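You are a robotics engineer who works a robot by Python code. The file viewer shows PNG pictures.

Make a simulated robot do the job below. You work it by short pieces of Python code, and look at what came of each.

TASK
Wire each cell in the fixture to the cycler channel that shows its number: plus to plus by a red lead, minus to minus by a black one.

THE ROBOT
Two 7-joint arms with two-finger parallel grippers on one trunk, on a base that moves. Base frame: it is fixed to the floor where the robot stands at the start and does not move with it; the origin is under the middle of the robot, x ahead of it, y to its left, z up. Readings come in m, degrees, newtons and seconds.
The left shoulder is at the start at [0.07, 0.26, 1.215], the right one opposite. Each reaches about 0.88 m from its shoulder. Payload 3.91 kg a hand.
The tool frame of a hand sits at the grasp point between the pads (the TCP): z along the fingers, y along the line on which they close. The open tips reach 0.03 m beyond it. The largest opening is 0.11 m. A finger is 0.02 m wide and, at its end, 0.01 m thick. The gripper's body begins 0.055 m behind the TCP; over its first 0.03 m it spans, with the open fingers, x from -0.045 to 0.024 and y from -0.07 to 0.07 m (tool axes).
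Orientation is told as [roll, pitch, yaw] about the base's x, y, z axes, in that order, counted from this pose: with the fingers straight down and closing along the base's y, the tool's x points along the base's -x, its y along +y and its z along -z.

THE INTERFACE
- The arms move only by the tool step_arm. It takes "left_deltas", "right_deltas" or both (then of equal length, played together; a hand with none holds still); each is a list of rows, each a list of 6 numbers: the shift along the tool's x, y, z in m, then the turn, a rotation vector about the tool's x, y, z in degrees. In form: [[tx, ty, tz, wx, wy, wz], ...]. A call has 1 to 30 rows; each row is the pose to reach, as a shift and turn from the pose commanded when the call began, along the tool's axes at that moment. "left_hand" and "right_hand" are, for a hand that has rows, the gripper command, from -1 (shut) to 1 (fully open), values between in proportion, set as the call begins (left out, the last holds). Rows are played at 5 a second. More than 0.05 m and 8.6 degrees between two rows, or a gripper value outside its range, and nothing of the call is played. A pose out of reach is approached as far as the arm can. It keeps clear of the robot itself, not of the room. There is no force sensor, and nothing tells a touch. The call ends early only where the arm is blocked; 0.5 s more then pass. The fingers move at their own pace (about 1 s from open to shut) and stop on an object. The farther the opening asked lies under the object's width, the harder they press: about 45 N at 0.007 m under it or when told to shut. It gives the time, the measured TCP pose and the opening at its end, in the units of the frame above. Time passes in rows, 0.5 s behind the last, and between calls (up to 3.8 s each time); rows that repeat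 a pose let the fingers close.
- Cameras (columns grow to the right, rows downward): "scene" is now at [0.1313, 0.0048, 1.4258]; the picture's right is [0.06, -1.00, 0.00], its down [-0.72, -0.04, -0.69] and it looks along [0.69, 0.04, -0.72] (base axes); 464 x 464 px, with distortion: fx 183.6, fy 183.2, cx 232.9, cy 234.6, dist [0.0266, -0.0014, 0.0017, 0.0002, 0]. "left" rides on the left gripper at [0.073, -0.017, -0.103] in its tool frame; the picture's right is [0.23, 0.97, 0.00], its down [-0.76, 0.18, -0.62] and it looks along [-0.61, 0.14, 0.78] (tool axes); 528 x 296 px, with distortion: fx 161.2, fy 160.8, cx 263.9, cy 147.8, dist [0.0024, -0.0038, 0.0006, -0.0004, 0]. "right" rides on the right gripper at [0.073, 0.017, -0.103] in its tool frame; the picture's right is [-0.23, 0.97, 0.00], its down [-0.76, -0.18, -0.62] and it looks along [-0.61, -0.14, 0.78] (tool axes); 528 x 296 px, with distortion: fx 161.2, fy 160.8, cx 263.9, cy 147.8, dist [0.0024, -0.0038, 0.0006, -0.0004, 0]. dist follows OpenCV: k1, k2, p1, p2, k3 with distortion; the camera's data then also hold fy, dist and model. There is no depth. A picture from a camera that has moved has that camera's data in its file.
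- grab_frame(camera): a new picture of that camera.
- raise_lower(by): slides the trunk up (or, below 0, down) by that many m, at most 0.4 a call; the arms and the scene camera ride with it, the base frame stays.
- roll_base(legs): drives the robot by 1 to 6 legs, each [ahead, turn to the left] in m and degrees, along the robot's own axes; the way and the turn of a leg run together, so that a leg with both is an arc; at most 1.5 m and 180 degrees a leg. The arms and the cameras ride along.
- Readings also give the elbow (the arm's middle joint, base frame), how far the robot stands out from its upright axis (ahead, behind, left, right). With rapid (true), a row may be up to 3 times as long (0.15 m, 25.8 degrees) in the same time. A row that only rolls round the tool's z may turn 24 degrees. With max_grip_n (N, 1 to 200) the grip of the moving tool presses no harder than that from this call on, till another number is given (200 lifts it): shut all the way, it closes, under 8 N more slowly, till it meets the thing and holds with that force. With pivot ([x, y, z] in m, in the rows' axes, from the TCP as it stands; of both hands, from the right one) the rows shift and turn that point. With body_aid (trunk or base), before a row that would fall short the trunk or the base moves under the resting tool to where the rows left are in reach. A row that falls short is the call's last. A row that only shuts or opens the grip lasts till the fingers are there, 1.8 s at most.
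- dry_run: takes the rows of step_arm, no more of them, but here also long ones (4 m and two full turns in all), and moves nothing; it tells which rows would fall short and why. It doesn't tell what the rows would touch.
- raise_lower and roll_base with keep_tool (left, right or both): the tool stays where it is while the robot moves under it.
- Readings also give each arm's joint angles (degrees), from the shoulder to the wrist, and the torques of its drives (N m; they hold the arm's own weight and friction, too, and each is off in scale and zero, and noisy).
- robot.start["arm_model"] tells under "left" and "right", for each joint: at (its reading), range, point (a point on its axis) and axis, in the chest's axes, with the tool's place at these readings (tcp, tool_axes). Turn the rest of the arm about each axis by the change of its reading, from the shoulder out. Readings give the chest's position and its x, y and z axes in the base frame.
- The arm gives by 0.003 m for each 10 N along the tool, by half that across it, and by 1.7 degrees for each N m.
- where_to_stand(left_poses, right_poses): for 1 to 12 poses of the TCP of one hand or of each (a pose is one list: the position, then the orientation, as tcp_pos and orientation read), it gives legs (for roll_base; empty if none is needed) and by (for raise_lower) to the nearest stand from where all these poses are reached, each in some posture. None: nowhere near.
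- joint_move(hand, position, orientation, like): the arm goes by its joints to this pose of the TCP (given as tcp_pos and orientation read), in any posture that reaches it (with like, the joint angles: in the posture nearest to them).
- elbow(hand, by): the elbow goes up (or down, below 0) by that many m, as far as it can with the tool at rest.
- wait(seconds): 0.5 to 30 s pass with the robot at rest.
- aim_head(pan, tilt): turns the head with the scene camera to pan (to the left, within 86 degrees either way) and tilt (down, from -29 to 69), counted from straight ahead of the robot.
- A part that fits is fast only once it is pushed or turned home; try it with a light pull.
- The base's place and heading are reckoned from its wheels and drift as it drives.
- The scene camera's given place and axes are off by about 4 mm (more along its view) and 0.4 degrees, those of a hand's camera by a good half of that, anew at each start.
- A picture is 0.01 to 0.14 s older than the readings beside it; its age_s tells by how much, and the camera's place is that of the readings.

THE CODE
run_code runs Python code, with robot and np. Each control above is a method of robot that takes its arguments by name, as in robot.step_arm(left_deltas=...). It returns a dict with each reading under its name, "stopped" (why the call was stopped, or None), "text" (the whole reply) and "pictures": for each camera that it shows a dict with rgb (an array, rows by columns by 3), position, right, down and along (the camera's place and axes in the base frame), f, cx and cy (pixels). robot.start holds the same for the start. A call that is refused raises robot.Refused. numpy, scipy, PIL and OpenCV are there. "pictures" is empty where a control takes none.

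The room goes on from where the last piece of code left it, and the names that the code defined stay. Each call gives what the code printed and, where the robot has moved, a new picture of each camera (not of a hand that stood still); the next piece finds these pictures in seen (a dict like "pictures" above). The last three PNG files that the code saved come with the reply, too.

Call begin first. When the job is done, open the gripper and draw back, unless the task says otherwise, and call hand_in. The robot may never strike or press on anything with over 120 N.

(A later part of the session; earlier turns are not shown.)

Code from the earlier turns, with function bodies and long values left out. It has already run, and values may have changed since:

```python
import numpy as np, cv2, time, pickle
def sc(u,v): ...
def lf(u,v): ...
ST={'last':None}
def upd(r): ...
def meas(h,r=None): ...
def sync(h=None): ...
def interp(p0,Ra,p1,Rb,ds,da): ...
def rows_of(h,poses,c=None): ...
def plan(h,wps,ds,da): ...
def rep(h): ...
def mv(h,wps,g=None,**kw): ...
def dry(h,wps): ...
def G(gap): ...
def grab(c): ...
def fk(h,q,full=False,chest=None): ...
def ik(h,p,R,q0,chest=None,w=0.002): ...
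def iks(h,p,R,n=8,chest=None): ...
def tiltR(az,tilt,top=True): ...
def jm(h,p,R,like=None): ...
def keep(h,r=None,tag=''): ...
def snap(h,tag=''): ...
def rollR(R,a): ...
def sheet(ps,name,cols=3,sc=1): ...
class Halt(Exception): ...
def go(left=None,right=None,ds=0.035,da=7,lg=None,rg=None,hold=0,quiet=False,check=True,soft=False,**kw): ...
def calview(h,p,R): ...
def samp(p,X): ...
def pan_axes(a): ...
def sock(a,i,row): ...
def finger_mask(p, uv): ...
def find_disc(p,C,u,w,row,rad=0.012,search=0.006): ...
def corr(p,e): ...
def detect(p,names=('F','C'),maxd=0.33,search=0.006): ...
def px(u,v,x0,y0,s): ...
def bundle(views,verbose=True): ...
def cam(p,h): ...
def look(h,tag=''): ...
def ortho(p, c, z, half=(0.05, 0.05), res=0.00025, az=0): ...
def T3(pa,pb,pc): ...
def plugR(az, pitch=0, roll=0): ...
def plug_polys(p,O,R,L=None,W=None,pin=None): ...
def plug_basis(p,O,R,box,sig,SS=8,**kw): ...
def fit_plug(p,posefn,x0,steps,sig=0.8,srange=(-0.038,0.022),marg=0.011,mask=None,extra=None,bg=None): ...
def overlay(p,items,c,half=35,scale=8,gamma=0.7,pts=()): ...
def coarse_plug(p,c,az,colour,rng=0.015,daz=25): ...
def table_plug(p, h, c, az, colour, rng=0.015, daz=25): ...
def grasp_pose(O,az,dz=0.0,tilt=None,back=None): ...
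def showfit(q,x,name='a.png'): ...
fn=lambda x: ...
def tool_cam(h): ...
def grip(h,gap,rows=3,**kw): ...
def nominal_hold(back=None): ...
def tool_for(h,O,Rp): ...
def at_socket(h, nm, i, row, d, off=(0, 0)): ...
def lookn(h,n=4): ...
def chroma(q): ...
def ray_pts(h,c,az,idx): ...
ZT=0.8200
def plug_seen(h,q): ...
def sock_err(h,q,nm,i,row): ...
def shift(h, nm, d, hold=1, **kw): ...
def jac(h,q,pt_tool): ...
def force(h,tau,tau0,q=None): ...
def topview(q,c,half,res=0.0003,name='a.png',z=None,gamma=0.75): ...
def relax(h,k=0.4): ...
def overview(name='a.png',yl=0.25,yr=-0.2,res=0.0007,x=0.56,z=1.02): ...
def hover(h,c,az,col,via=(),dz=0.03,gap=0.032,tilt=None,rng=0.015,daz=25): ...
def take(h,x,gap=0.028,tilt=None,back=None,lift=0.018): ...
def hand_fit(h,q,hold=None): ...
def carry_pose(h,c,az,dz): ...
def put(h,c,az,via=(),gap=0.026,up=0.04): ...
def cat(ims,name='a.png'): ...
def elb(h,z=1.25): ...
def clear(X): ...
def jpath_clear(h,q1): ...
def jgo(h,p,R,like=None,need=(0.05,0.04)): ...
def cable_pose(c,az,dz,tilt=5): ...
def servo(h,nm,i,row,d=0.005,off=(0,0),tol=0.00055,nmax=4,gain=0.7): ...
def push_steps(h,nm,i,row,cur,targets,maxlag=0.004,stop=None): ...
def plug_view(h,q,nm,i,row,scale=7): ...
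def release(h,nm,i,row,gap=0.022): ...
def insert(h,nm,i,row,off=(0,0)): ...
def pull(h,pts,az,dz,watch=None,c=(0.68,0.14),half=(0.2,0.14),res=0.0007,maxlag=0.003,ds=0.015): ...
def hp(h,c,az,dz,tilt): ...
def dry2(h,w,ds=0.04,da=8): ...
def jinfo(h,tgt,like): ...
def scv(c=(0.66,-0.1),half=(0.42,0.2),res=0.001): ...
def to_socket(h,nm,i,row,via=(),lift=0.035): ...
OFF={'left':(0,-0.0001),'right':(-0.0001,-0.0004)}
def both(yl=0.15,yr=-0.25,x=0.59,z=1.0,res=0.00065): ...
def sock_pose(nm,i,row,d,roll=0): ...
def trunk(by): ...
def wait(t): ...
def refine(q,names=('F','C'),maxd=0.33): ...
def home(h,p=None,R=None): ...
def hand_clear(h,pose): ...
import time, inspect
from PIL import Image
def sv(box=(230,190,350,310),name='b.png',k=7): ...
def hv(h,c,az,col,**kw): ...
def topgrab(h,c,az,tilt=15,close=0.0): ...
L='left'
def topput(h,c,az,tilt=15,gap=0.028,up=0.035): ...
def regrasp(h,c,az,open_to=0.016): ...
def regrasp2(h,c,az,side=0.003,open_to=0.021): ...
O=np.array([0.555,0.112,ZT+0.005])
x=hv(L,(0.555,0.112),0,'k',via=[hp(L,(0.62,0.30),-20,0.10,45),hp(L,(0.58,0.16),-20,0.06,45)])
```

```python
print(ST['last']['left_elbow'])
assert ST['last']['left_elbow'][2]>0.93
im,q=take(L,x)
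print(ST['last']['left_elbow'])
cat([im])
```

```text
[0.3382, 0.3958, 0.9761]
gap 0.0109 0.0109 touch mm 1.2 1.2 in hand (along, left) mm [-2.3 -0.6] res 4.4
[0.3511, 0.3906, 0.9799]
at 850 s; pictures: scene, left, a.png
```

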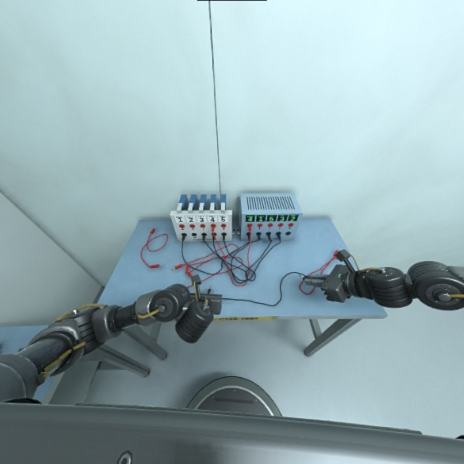

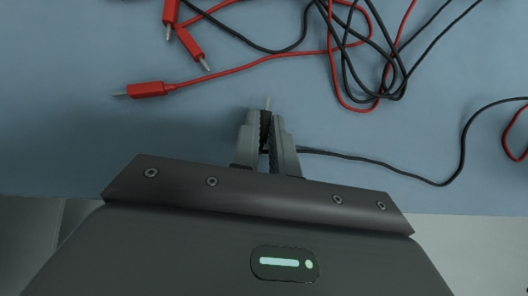

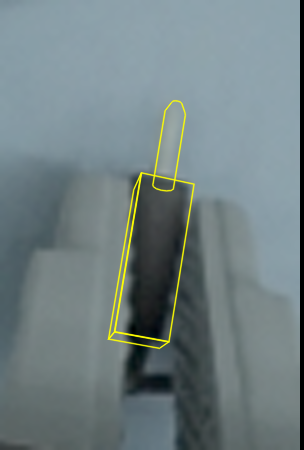

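```python
go(left=[hp(L,(0.57,0.13),-3,0.07,45),hp(L,(0.63,0.19),0,0.11,45)],right=[hp('right',(0.58,-0.19),48,0.10,45),hp('right',(0.63,-0.16),45,0.10,45)],ds=0.02,hold=1)
print(ST['last']['left_elbow'])
elb(L,1.18)
print(ST['last']['left_elbow']); rep(L)
```

```text
left [0.5999 0.1912 0.956 ] [  0.1  44.8 179.7] gap 0.0109 err mm [ 1.3  2.  -2.3] [-0.1  0.2 -0.4] q [10.0, 12.6, -18.2, 127.3, -22.8, -90.5, -135.4]
right [ 0.606  -0.1848  0.9466] [   0.2   44.8 -134.9] gap 0.0106 err mm [ 0.8  0.8 -1.7] [-0.2  0.  -0. ] q [85.0, 49.2, -118.7, 119.6, -14.6, -28.3, -88.3]
[0.2518, 0.3322, 0.9212]
elbow [0.4391, 0.4475, 1.0978] None
left [0.5995 0.1889 0.9571] [  0.3  44.8 179.8] gap 0.0109 err mm [ 0.9 -0.3 -1.2] [-0.2  0.2 -0.4] q [58.2, 33.7, -107.3, 126.5, 82.6, -93.3, -158.3]
[0.4391, 0.4475, 1.0978]
left [0.5995 0.1889 0.9571] [  0.3  44.8 179.8] gap 0.0109 err mm [ 0.9 -0.3 -1.2] [-0.2  0.2 -0.4] q [58.2, 33.7, -107.3, 126.5, 82.6, -93.3, -158.3]
at 855 s; pictures: scene, right, left
```

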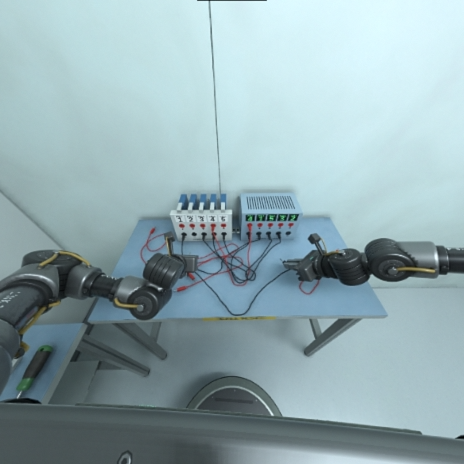

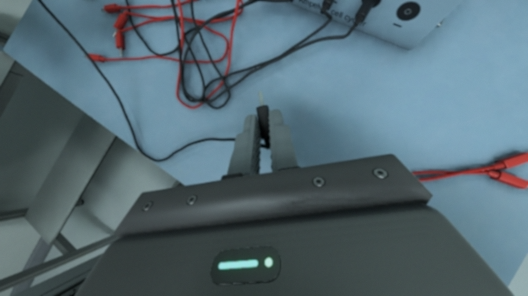

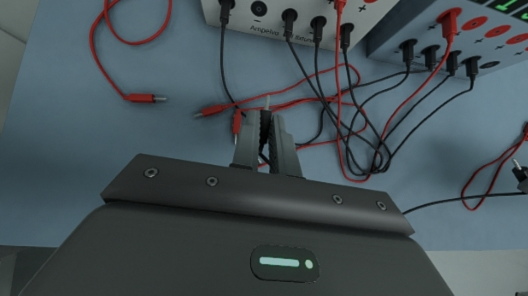

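```python
p1,R=at_socket(L,'F',1,0,0.045); p3,_=at_socket(L,'F',1,0,0.008); p4,_=at_socket(L,'F',1,0,-0.028)
print(dry(L,[(p1+[0,0,0.04],R),(p3,R),(p4,R)]))
qn=np.array(ST['last']['left_joint angles'])
print(ik(L,p3,R,qn)); print(ik(L,p3,R,np.array([86.6, 17.0, -124.5, 88.6, -40.6, -45.8, -20.0])))
print(ST['last'].get("left joints allow a turn about the tool's z of"))
```

```text
every row is in reach
(array([ 38.8226,  27.4843, -48.125 ,  91.8669, -29.2746, -66.4645, -97.6867]), np.float64(8.161718490850282e-05), 48.5354554190821)
(array([ 52.6607,  32.042 , -68.9   ,  91.0432, -37.737 , -60.9002, -72.5245]), np.float64(1.2563346577376247e-05), 46.26303710881187)
None
at 855 s; pictures: scene
```

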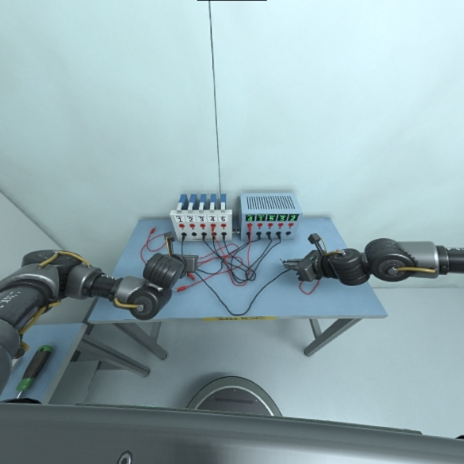

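```python
Rr='right'
pl,Rl=at_socket(L,'F',1,0,0.045); pr,Rq=at_socket(Rr,'C',4,0,0.05)
print(pl,pr)
wl=[hp(L,(0.62,0.20),0,0.19,45),hp(L,(0.70,0.21),2,0.20,45),(pl+[0,0,0.10],Rl),(pl+[0,0,0.04],Rl)]
wr=[hp(Rr,(0.63,-0.19),30,0.19,45),hp(Rr,(0.71,-0.215),10,0.20,45),(pr+[0,0.008,0.10],Rq),(pr+[0,0.008,0.04],Rq)]
for k in range(2):
    go(left=wl[2*k:2*k+2],right=wr[2*k:2*k+2],ds=0.015,hold=1)
    print(ST['last']['left_elbow'],ST['last']['right_elbow'])
    if k==0: sv((160,190,330,320),'b.png',5)
sv((160,190,330,320),'a.png',5);
```

```text
[0.7105 0.2091 0.8922] [ 0.7335 -0.2287  0.8923]
left [0.6695 0.2079 1.046 ] [   0.    44.9 -178.1] gap 0.0109 err mm [ 0.8 -0.2 -2.3] [-0.   0.1 -0.1] q [36.7, 23.8, -46.2, 121.4, 44.6, -103.1, -172.6]
right [ 0.6751 -0.2222  1.0461] [   0.8   44.8 -169.4] gap 0.0106 err mm [ 0.1 -0.5 -2.2] [-0.6  0.1  0. ] q [105.2, 37.8, -120.0, 120.2, -47.5, -41.1, -28.0]
[0.3927, 0.3868, 1.0087] [0.4689, -0.4709, 1.3492]
left [0.7101 0.208  0.9289] [   0.1   44.7 -175.9] gap 0.0109 err mm [-0.4 -1.1 -3.3] [-0.1  0.3 -0.2] q [21.8, 13.4, -26.5, 104.5, 8.1, -79.3, -155.5]
right [ 0.7351 -0.2197  0.9323] [   0.1   44.9 -175.7] gap 0.0106 err mm [ 1.6  1.  -0. ] [-0.1  0.1  0. ] q [90.4, 31.0, -123.9, 99.3, -30.2, -43.2, -39.1]
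[0.3232, 0.3349, 0.9456] [0.5008, -0.4329, 1.2658]
at 862 s; pictures: scene, right, left, b.png, a.png
```

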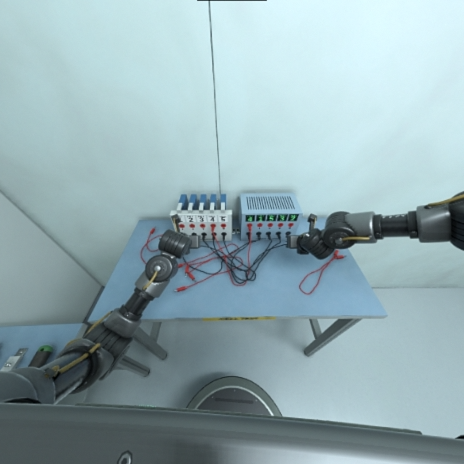

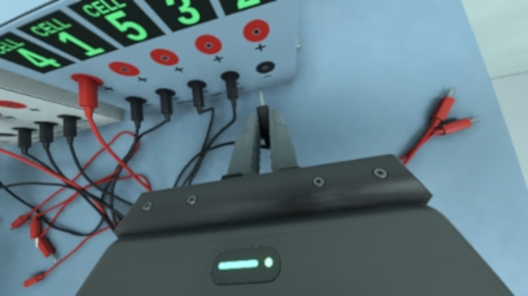

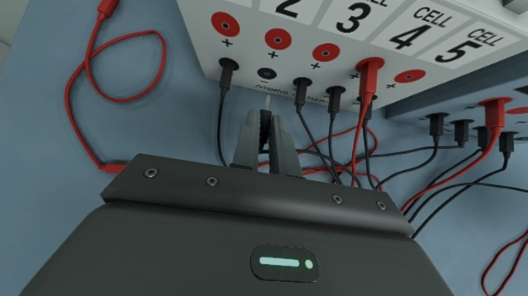

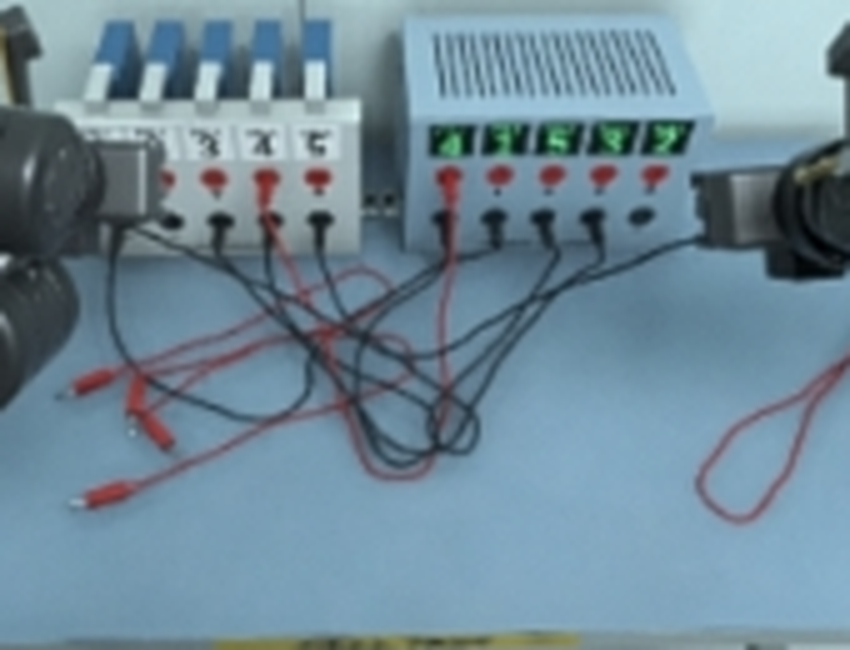

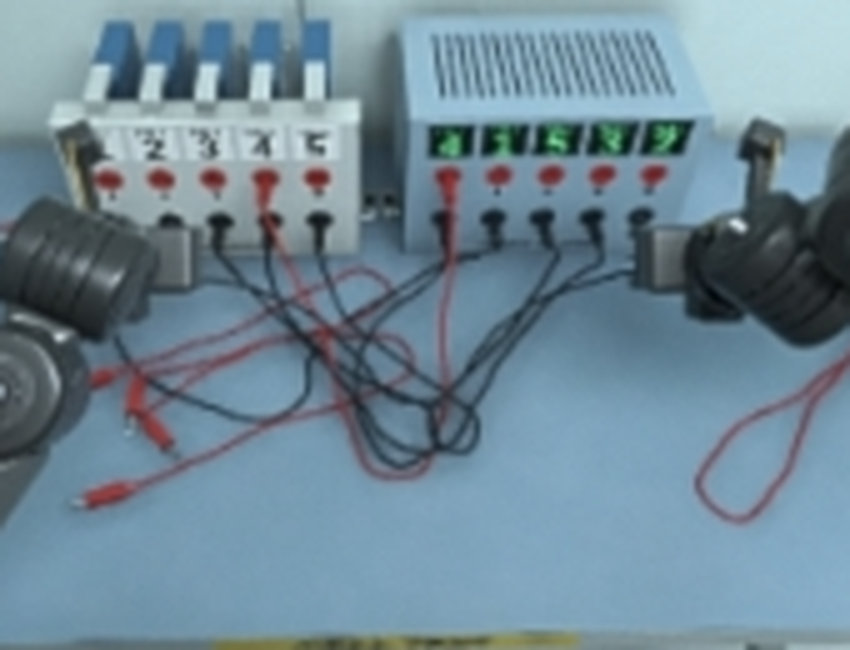

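```python
elb(L,1.15)
print(ST['last']['left_elbow']); rep(L)
if ST['last']['left_elbow'][2]>1.0:
    im2=to_socket(L,'F',1,0,via=[],lift=0.03)
    print(ST['last']['left_elbow'])
    cat([im2])
```

```text
elbow [0.4609, 0.4451, 1.1528] None
left [0.7097 0.208  0.9292] [   0.    44.7 -176. ] gap 0.0109 err mm [-0.8 -1.1 -3. ] [-0.   0.3 -0.3] q [66.6, 33.8, -83.8, 101.3, -57.6, -60.2, -40.2]
[0.4609, 0.4451, 1.1528]
left [0.7097 0.208  0.9292] [   0.    44.7 -176. ] gap 0.0109 err mm [-0.8 -1.1 -3. ] [-0.   0.3 -0.3] q [66.6, 33.8, -83.8, 101.3, -57.6, -60.2, -40.2]
left [0.7475 0.2129 0.8901] [   0.1   44.9 -175.9] gap 0.0109 err mm [ 0.1  1.1 -2.1] [-0.1  0.1 -0.2] q [65.9, 32.2, -89.9, 90.1, -38.6, -54.6, -55.2]
in hand now [1.6 1. ]
[0.4662, 0.4336, 1.1435]
at 866 s; pictures: scene, left, a.png
```

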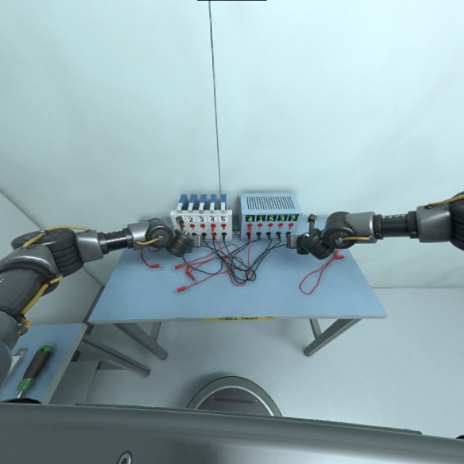

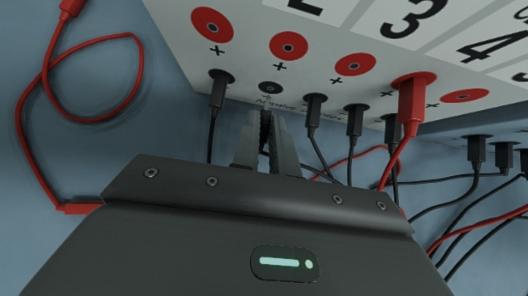

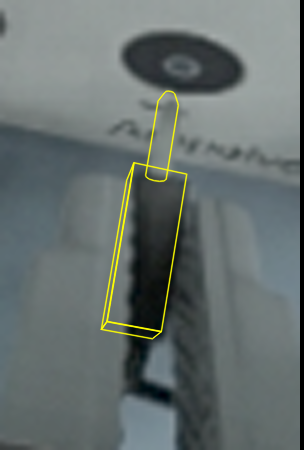

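```python
ok,ims=insert(L,'F',1,0,OFF[L]); print(ok); cat(ims)
```

```text
gap,right,up mm [ 6.61 -0.38 -1.92] ang [ 0.2 -0.1] discs 7
  gap,right,up mm [ 6.39 -0.22 -1.09] ang [ 0.3 -0.2] discs 7
  gap,right,up mm [ 4.61  0.82 -0.05] ang [ 0.3 -0.2] discs 7
  gap,right,up mm [ 4.31 -0.35 -0.16] ang [ 0.2 -0.1] discs 7
  cmd -2.0 seen [-0.5  0.3  0.4] lag 1.5 [ 0.2 -0.1] 8
  cmd -5.0 seen [-1.9  0.2 -0.1] lag 3.1 [ 0.3 -0.4] 8
  cmd -8.0 seen [-5.3  0.2 -0.8] lag 2.7 [ 0.3 -0.5] 8
  cmd -14.0 seen [-11.1   0.2  -0.8] lag 2.9 [ 0.3 -0.6] 4
  cmd -19.0 seen [-13.    0.2  -0.7] lag 6.0 [ 0.3 -0.7] 6
  cmd -21.5 seen [-16.9   0.2  -0.7] lag 4.6 [ 0.2 -0.7] 4
  cmd -23.0 seen [-17.2   0.2  -0.8] lag 5.8 [ 0.3 -0.7] 4
  cmd -24.5 seen [-17.1   0.2  -0.8] lag 7.4 [ 0.3 -0.8] 4
  cmd -14.9 seen [-17.2   0.2  -0.6] lag -2.3 [ 0.1 -0.1] 4
  cmd -17.4 seen [-17.2   0.2  -0.6] lag 0.2 [ 0.2 -0.2] 4
seated F 1 0
True
at 877 s; pictures: scene, left, a.png
```

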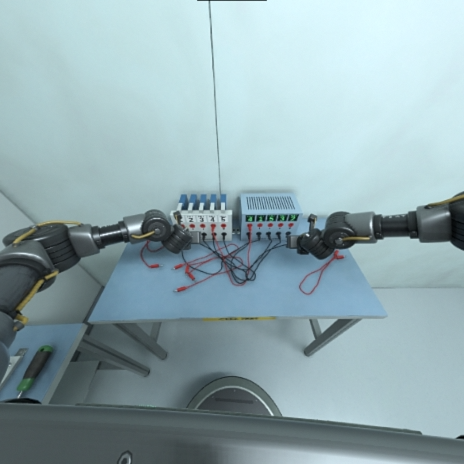

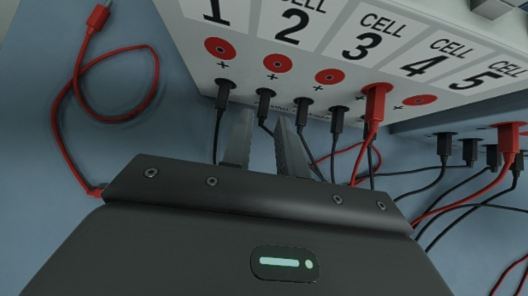

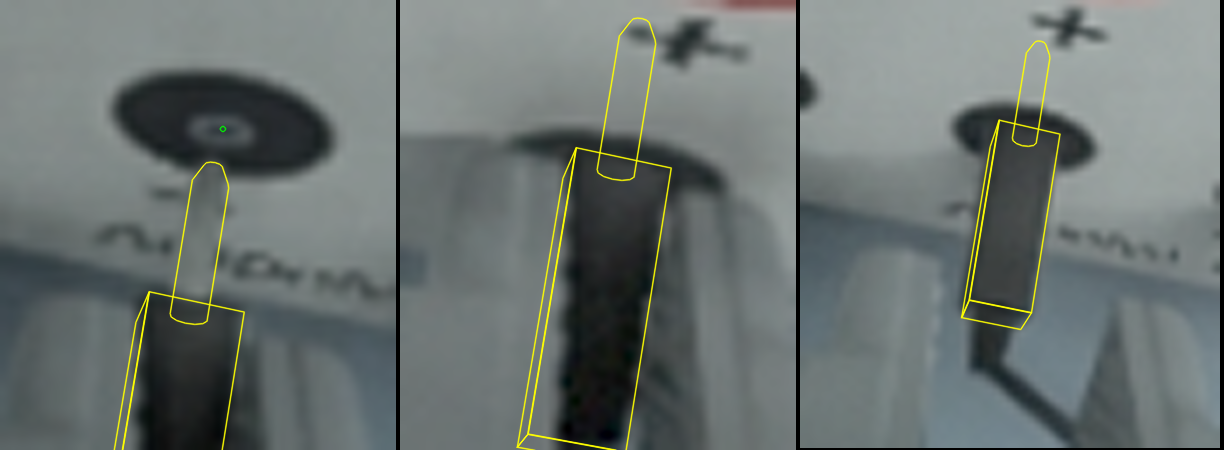

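```python
mv(L,[hp(L,(0.70,0.22),0,0.15,45),hp(L,(0.66,0.38),0,0.18,42)],g=G(0.05),quiet=True)
h='right'
im2=to_socket(h,'C',4,0,via=[],lift=0.03)
cat([im2])
```

```text
right [ 0.7766 -0.2255  0.892 ] [   0.3   44.9 -175.7] gap 0.0106 err mm [ 1.2  0.1 -0.3] [-0.2  0.1 -0.1] q [84.6, 28.4, -122.9, 86.0, -23.2, -36.9, -47.4]
in hand now [ 0.1 -0.4]
at 881 s; pictures: scene, right, left, a.png
```

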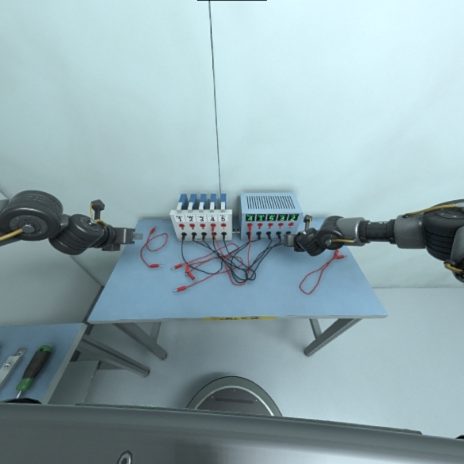

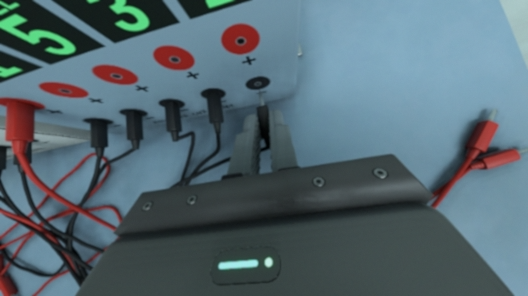

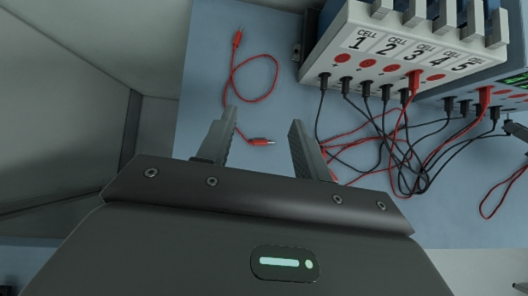

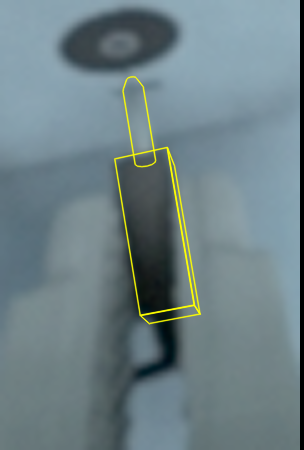

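```python
ok,ims=insert(h,'C',4,0,OFF[h]); print(ok); cat(ims)
```

```text
gap,right,up mm [ 7.16  0.58 -1.29] ang [-0. -0.] discs 6
  gap,right,up mm [ 6.08  1.5  -0.02] ang [ 0. -0.] discs 5
  gap,right,up mm [ 4.63  0.4  -1.45] ang [ 0. -0.] discs 5
  gap,right,up mm [ 5.76 -0.92 -0.61] ang [-0. -0.] discs 5
  gap,right,up mm [4.26 0.41 0.22] ang [0.1 0. ] discs 6
  cmd -2.0 seen [-0.8  0.3 -0.2] lag 1.2 [-0.  -0.1] 5
  cmd -5.0 seen [-3.7  0.1 -0. ] lag 1.3 [-0.1 -0.2] 5
  cmd -8.0 seen [-5.7  0.1  0. ] lag 2.3 [-0.1 -0.2] 5
  cmd -14.0 seen [-11.2   0.1   0. ] lag 2.8 [-0.  -0.2] 5
  cmd -19.0 seen [-12.9   0.   -0.1] lag 6.1 [-0.1 -0.4] 5
  cmd -21.5 seen [-17.3   0.1  -0.1] lag 4.2 [ 0.1 -0.4] 4
  cmd -23.0 seen [-17.3   0.1  -0.1] lag 5.7 [ 0.1 -0.3] 5
  cmd -24.5 seen [-17.3   0.1  -0.1] lag 7.2 [ 0.1 -0.4] 4
  cmd -15.1 seen [-17.3   0.1  -0. ] lag -2.3 [0.1 0.2] 3
  cmd -17.6 seen [-17.4  -0.   -0.2] lag 0.2 [-0.  -0.1] 5
seated C 4 0
True
at 893 s; pictures: scene, right, a.png
```

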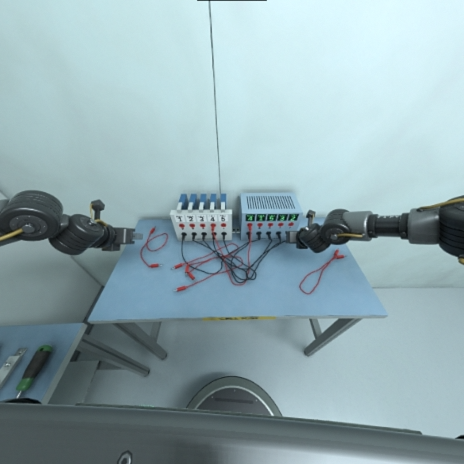

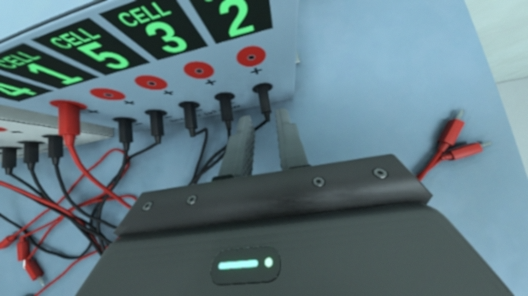

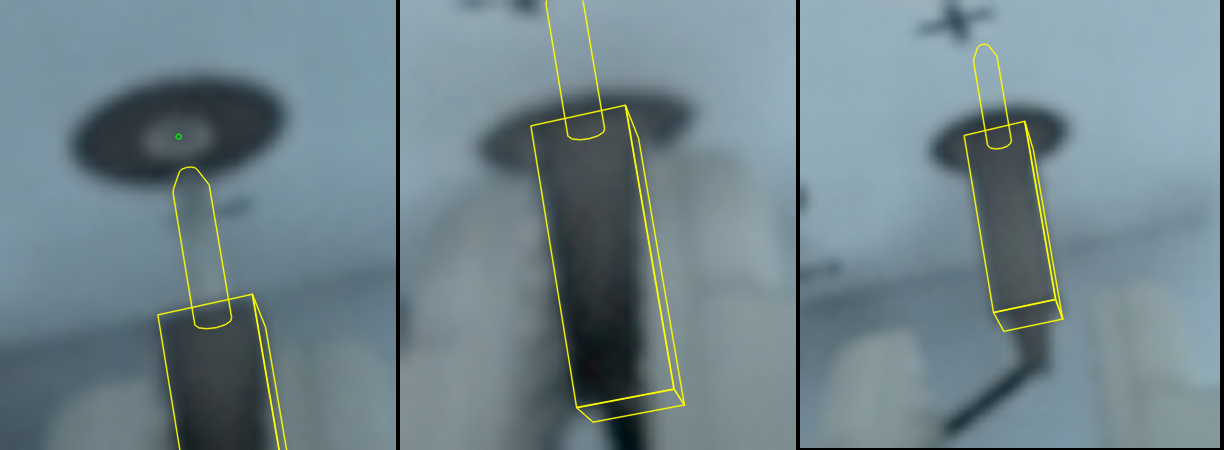

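```python
mv(h,[hp(h,(0.73,-0.25),4,0.11,45),hp(h,(0.73,-0.40),-15,0.08,42)],g=G(0.09),hold=1,quiet=True)
q3=lookn(h,3)
t=topview(q3,(0.74,-0.41),(0.11,0.10),0.00025,'b.png')
```

```text
at 895 s; pictures: scene, right, b.png
```

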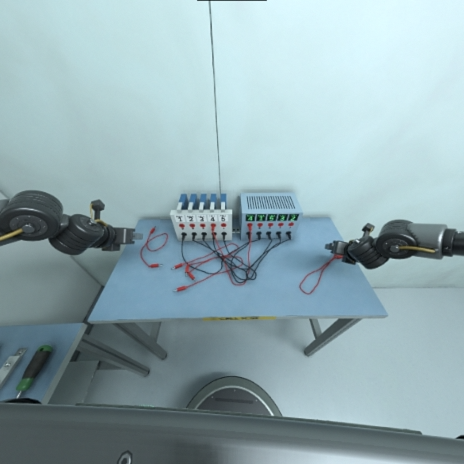

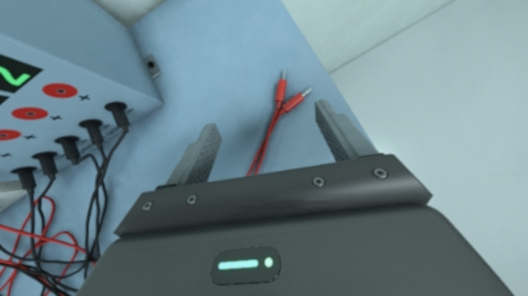

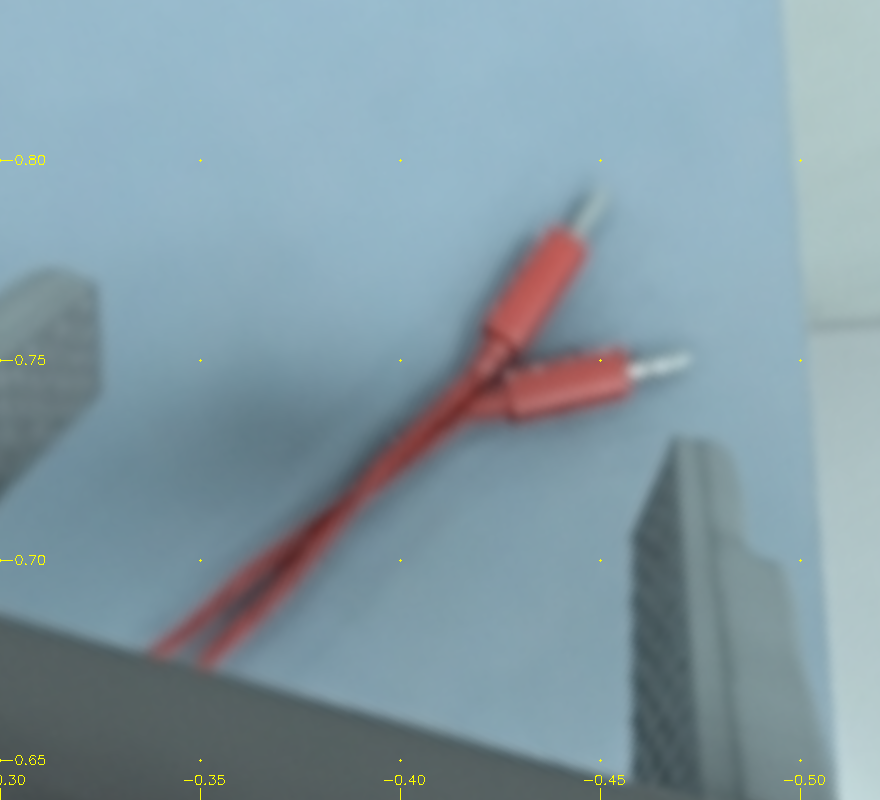

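```python
c=(0.7755,-0.4392)
w=[cable_pose(c,-35,0.05,20),cable_pose(c,-35,0.022,10)]
print(dry(h,w+[cable_pose(c,-35,0.0,10)]))
mv(h,w,g=G(0.021),hold=1)
q2=look(h)
t=topview(q2,(0.765,-0.44),(0.05,0.045),0.0002,'a.png')
```

```text
every row is in reach
right [ 0.7732 -0.4374  0.8724] [  0.   10.2 145. ] gap 0.0211 err mm [ 2.  -1.2 -0.9] [-0.1 -0.2 -0. ] q [83.3, 25.1, -122.0, 38.1, -56.0, 14.1, -32.9]
at 897 s; pictures: scene, right, a.png
```

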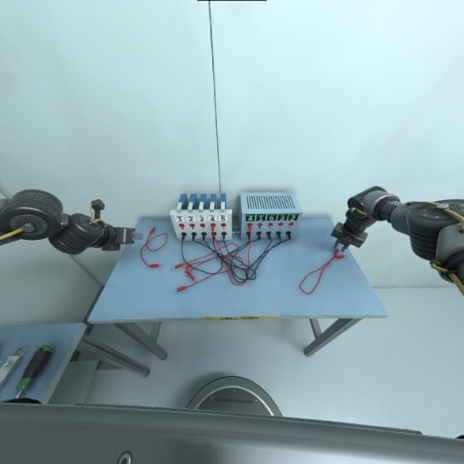

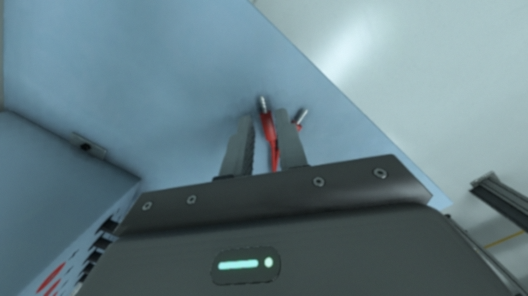

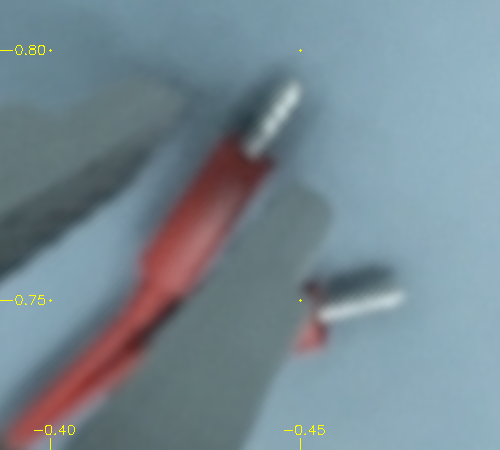

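```python
c=(0.773,-0.4355)
topgrab(h,c,-35,10)
g=ST['last']['right_finger_gap']; assert 0.009<g<0.013
mv(h,[cable_pose(c,-35,0.03,10),cable_pose((0.76,-0.36),-15,0.04,10),cable_pose((0.745,-0.30),5,0.02,10)],ds=0.015,hold=1,quiet=True)
q2=look(h)
t=topview(q2,(0.73,-0.32),(0.11,0.10),0.0003,'a.png')
```

```text
right [ 0.7713 -0.4316  0.8523] [  0.1  10.2 145. ] gap 0.0108 err mm [2.6 0.9 0.5] [-0.2 -0.1 -0. ] q [80.7, 23.8, -122.3, 35.4, -54.2, 14.5, -32.9]
at 904 s; pictures: scene, right, a.png
```

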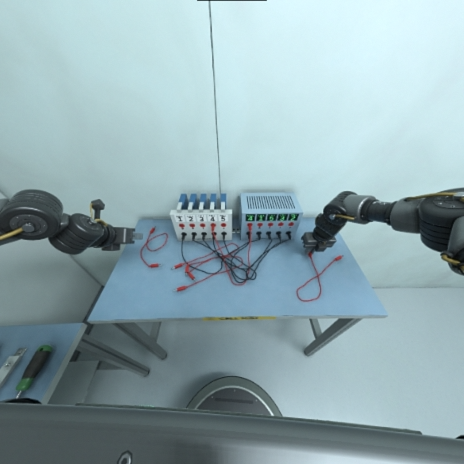

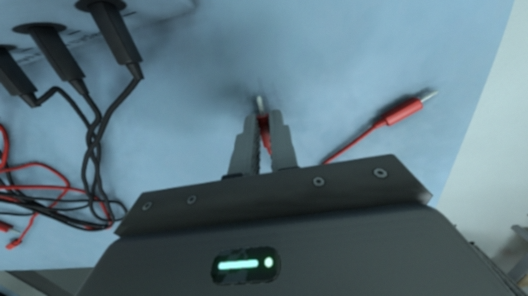

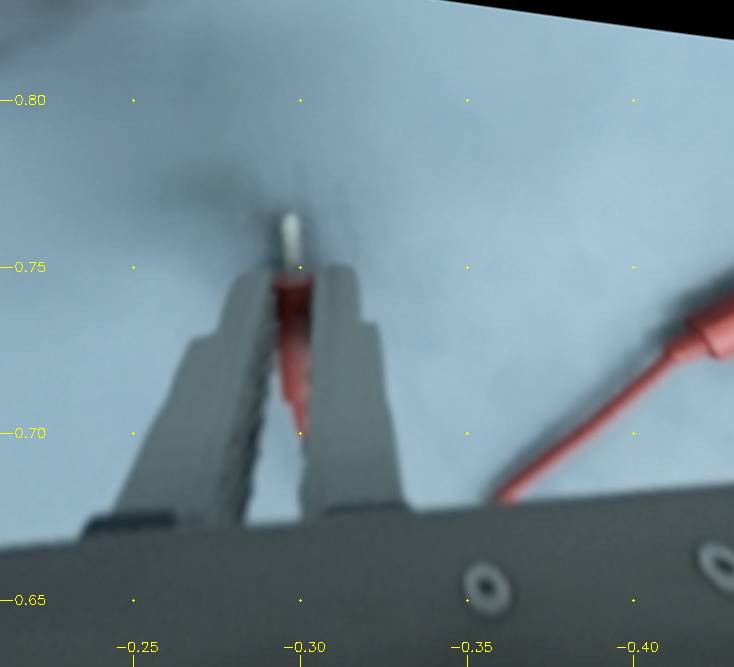

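```python
topput(h,(0.745,-0.30),5,tilt=10)
x=hv(h,(0.751,-0.2995),5,'r')
```

```text
plug at [ 0.7554 -0.3    17.4063] res 9.2 match 0.92
at 910 s; pictures: scene, right, b.png, a.png
```

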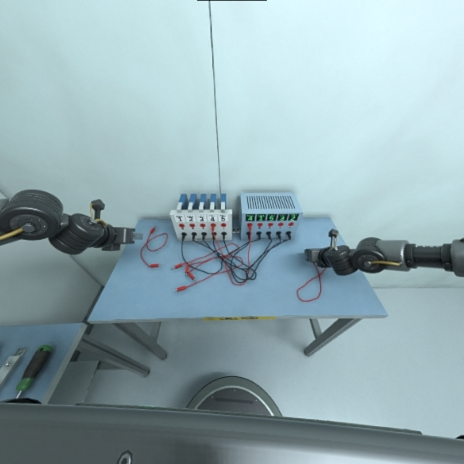

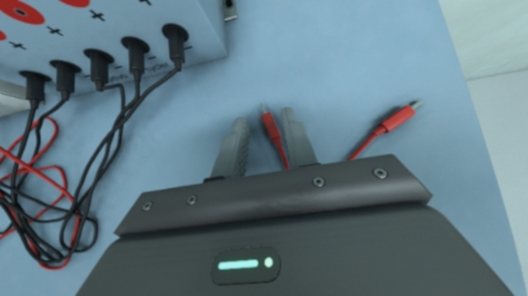

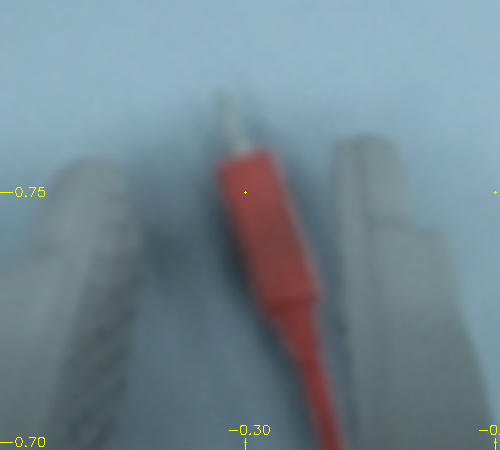

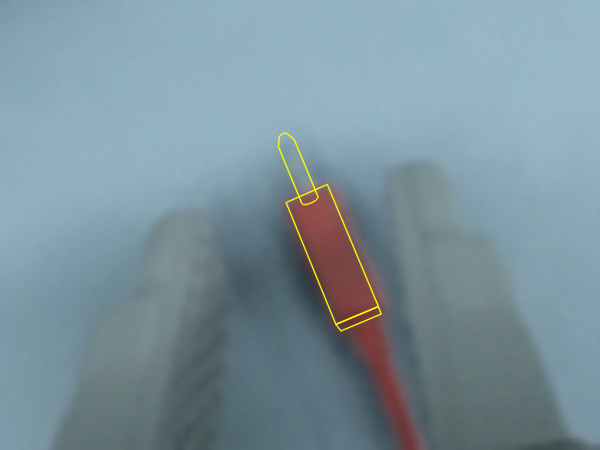

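```python
im,q=take(h,x)
g=ST['last']['right_finger_gap']; assert 0.009<g<0.0125
im2=to_socket(h,'C',2,1,via=[hp(h,(0.73,-0.28),12,0.10,45),hp(h,(0.73,-0.17),5,0.13,45)],lift=0.02)
cat([im,im2])
```

```text
gap 0.0106 0.0106 touch mm 0.6 0.5 in hand (along, left) mm [-0.2 -0.4] res 4.1
right [ 0.771  -0.1335  0.9471] [   0.    45.  -175.5] gap 0.0105 err mm [ 0.2  0.  -0.4] [ 0.  -0.   0.3] q [87.1, 19.7, -113.4, 88.2, -41.3, -41.3, -35.4]
in hand now [ 1.4 -1. ]
at 918 s; pictures: scene, right, a.png
```

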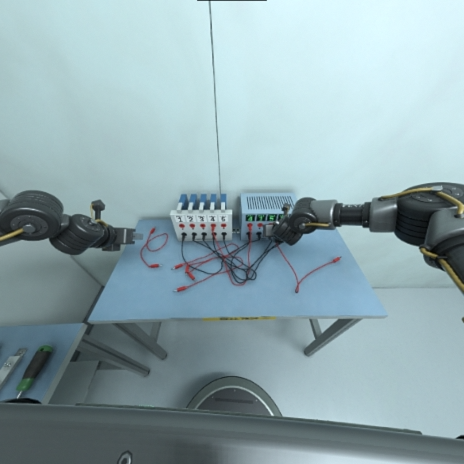

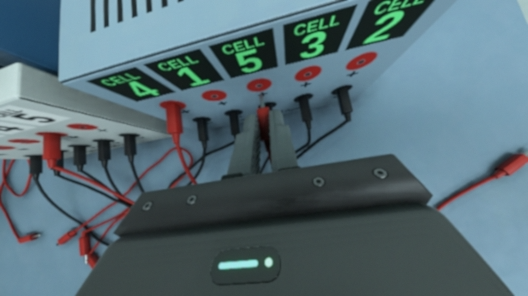

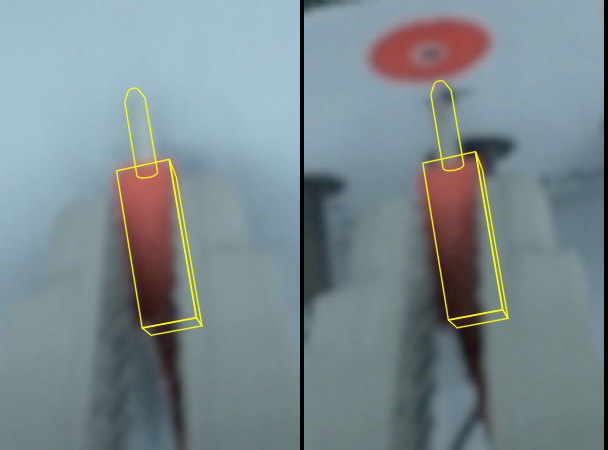

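```python
ok,ims=insert(h,'C',2,1,OFF[h]); print(ok); cat(ims)
```

```text
gap,right,up mm [ 7.02 -0.32 -1.81] ang [-0.3  0.1] discs 6
  gap,right,up mm [ 6.5   0.15 -0.82] ang [-0.2  0.2] discs 6
  gap,right,up mm [ 5.33 -0.09  0.14] ang [-0.2  0.2] discs 7
  cmd -2.0 seen [-2.7 -0.4  1.1] lag -0.7 [-0.3  0.1] 5
  cmd -5.0 seen [-4.2 -0.1  0.8] lag 0.8 [-0.4 -0. ] 5
  cmd -8.0 seen [-5.7 -0.2  0.8] lag 2.3 [-0.3 -0.2] 4
  cmd -14.0 seen [-10.3  -0.2   0.5] lag 3.7 [-0.4 -0.4] 4
  cmd -19.0 seen [-11.   -0.2   0.5] lag 8.0 [-0.4 -0.5] 4
  cmd -21.5 seen [-11.6  -0.2   0.5] lag 9.9 [-0.5 -0.6] 4
  cmd -9.4 seen [-11.8  -0.2   0.5] lag -2.4 [-0.2  0.4] 4
  cmd -11.9 seen [-11.8  -0.2   0.5] lag 0.1 [-0.3  0.2] 4
NOT HOME
False
at 926 s; pictures: scene, right, a.png
```

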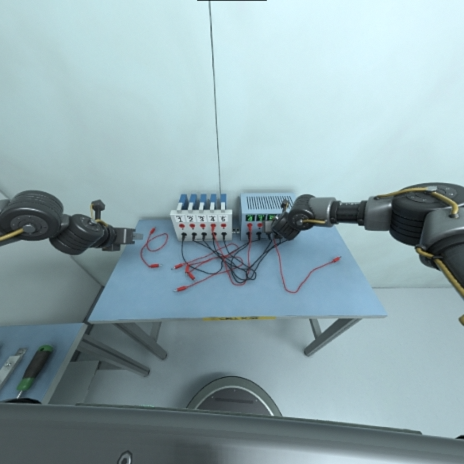

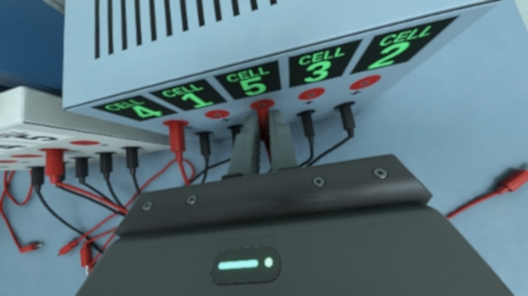

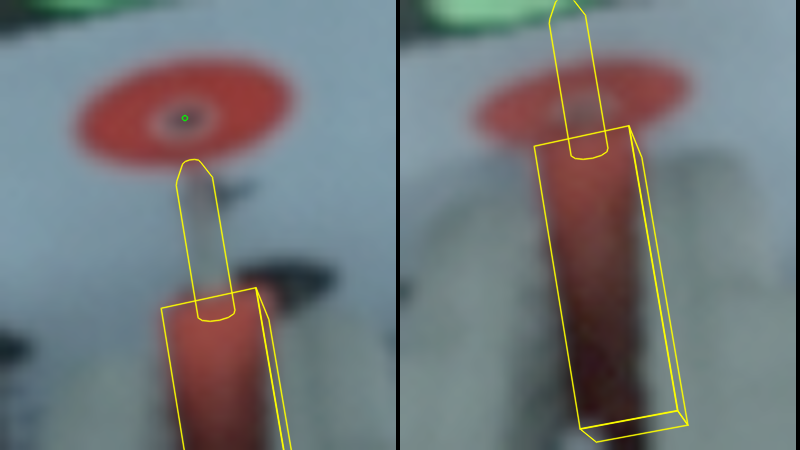

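```python
rep(h)
def crop(q,box=(225,75,305,165),k=8,gam=0.7):
    x0,y0,x1,y1=box
    a=np.clip((q['rgb'][y0:y1,x0:x1].astype(float)/255)**gam*255,0,255).astype('uint8')
    return np.array(Image.fromarray(a).resize(((x1-x0)*k,(y1-y0)*k),Image.BICUBIC))
qa=lookn(h,4)
grip(h,0.022,4); rep(h)
qb=lookn(h,4)
Image.fromarray(np.hstack([crop(qa),crop(qb)])).save('a.png')
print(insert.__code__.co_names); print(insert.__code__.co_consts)
```

```text
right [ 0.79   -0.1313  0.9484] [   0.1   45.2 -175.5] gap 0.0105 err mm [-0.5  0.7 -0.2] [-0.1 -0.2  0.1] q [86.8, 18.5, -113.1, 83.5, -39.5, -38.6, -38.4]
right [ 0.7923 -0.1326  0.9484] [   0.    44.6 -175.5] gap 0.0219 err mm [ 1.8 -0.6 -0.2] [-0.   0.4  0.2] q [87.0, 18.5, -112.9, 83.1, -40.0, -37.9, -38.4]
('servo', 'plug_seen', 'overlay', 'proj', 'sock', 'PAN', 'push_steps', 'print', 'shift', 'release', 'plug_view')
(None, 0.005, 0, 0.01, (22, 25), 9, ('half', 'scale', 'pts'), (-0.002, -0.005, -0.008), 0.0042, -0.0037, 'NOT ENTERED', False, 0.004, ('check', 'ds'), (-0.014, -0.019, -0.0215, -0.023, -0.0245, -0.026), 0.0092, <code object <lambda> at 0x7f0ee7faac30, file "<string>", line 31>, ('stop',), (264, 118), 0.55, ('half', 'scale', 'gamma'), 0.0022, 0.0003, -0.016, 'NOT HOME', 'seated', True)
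at 927 s; pictures: scene, right, a.png
```

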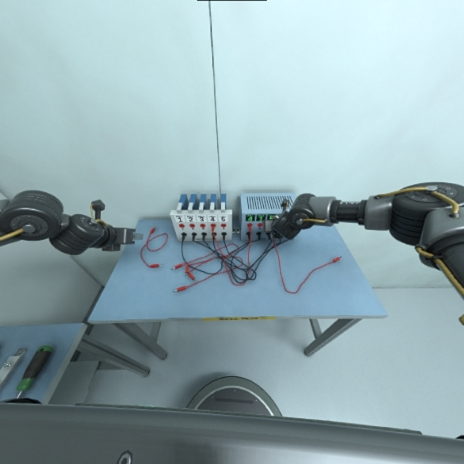

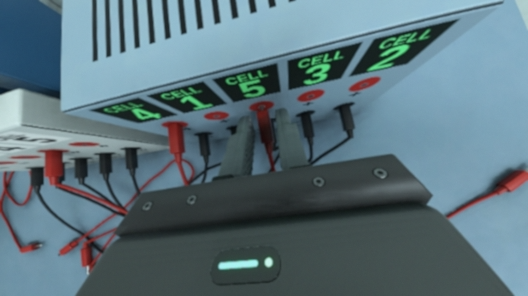

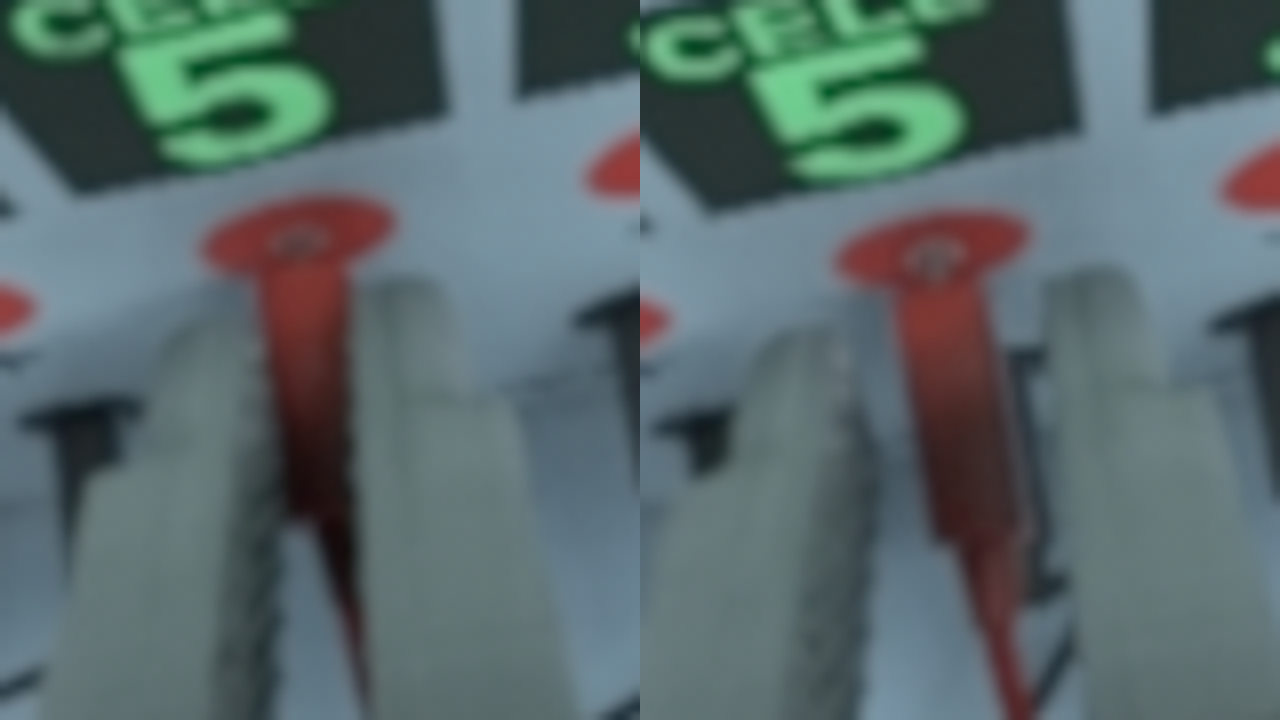

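```python
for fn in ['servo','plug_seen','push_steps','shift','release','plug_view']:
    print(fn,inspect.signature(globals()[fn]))
r=plug_seen(h,'C',2,1) if len(inspect.signature(plug_seen).parameters)>=4 else None
print([ (np.round(np.array(v)*1e3,2) if not isinstance(v,dict) else 'q') for v in r])
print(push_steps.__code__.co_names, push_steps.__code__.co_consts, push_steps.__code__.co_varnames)
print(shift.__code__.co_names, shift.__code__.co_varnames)
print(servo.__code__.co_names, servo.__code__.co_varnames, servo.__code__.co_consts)
```

```text
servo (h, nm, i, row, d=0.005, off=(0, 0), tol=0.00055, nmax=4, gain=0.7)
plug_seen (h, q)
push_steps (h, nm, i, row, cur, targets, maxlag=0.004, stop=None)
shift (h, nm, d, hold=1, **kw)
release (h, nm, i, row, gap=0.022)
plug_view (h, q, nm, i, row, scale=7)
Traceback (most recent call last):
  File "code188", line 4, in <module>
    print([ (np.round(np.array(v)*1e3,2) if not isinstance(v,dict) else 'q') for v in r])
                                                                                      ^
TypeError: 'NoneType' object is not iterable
at 927 s; pictures: none, as the robot has not moved
```

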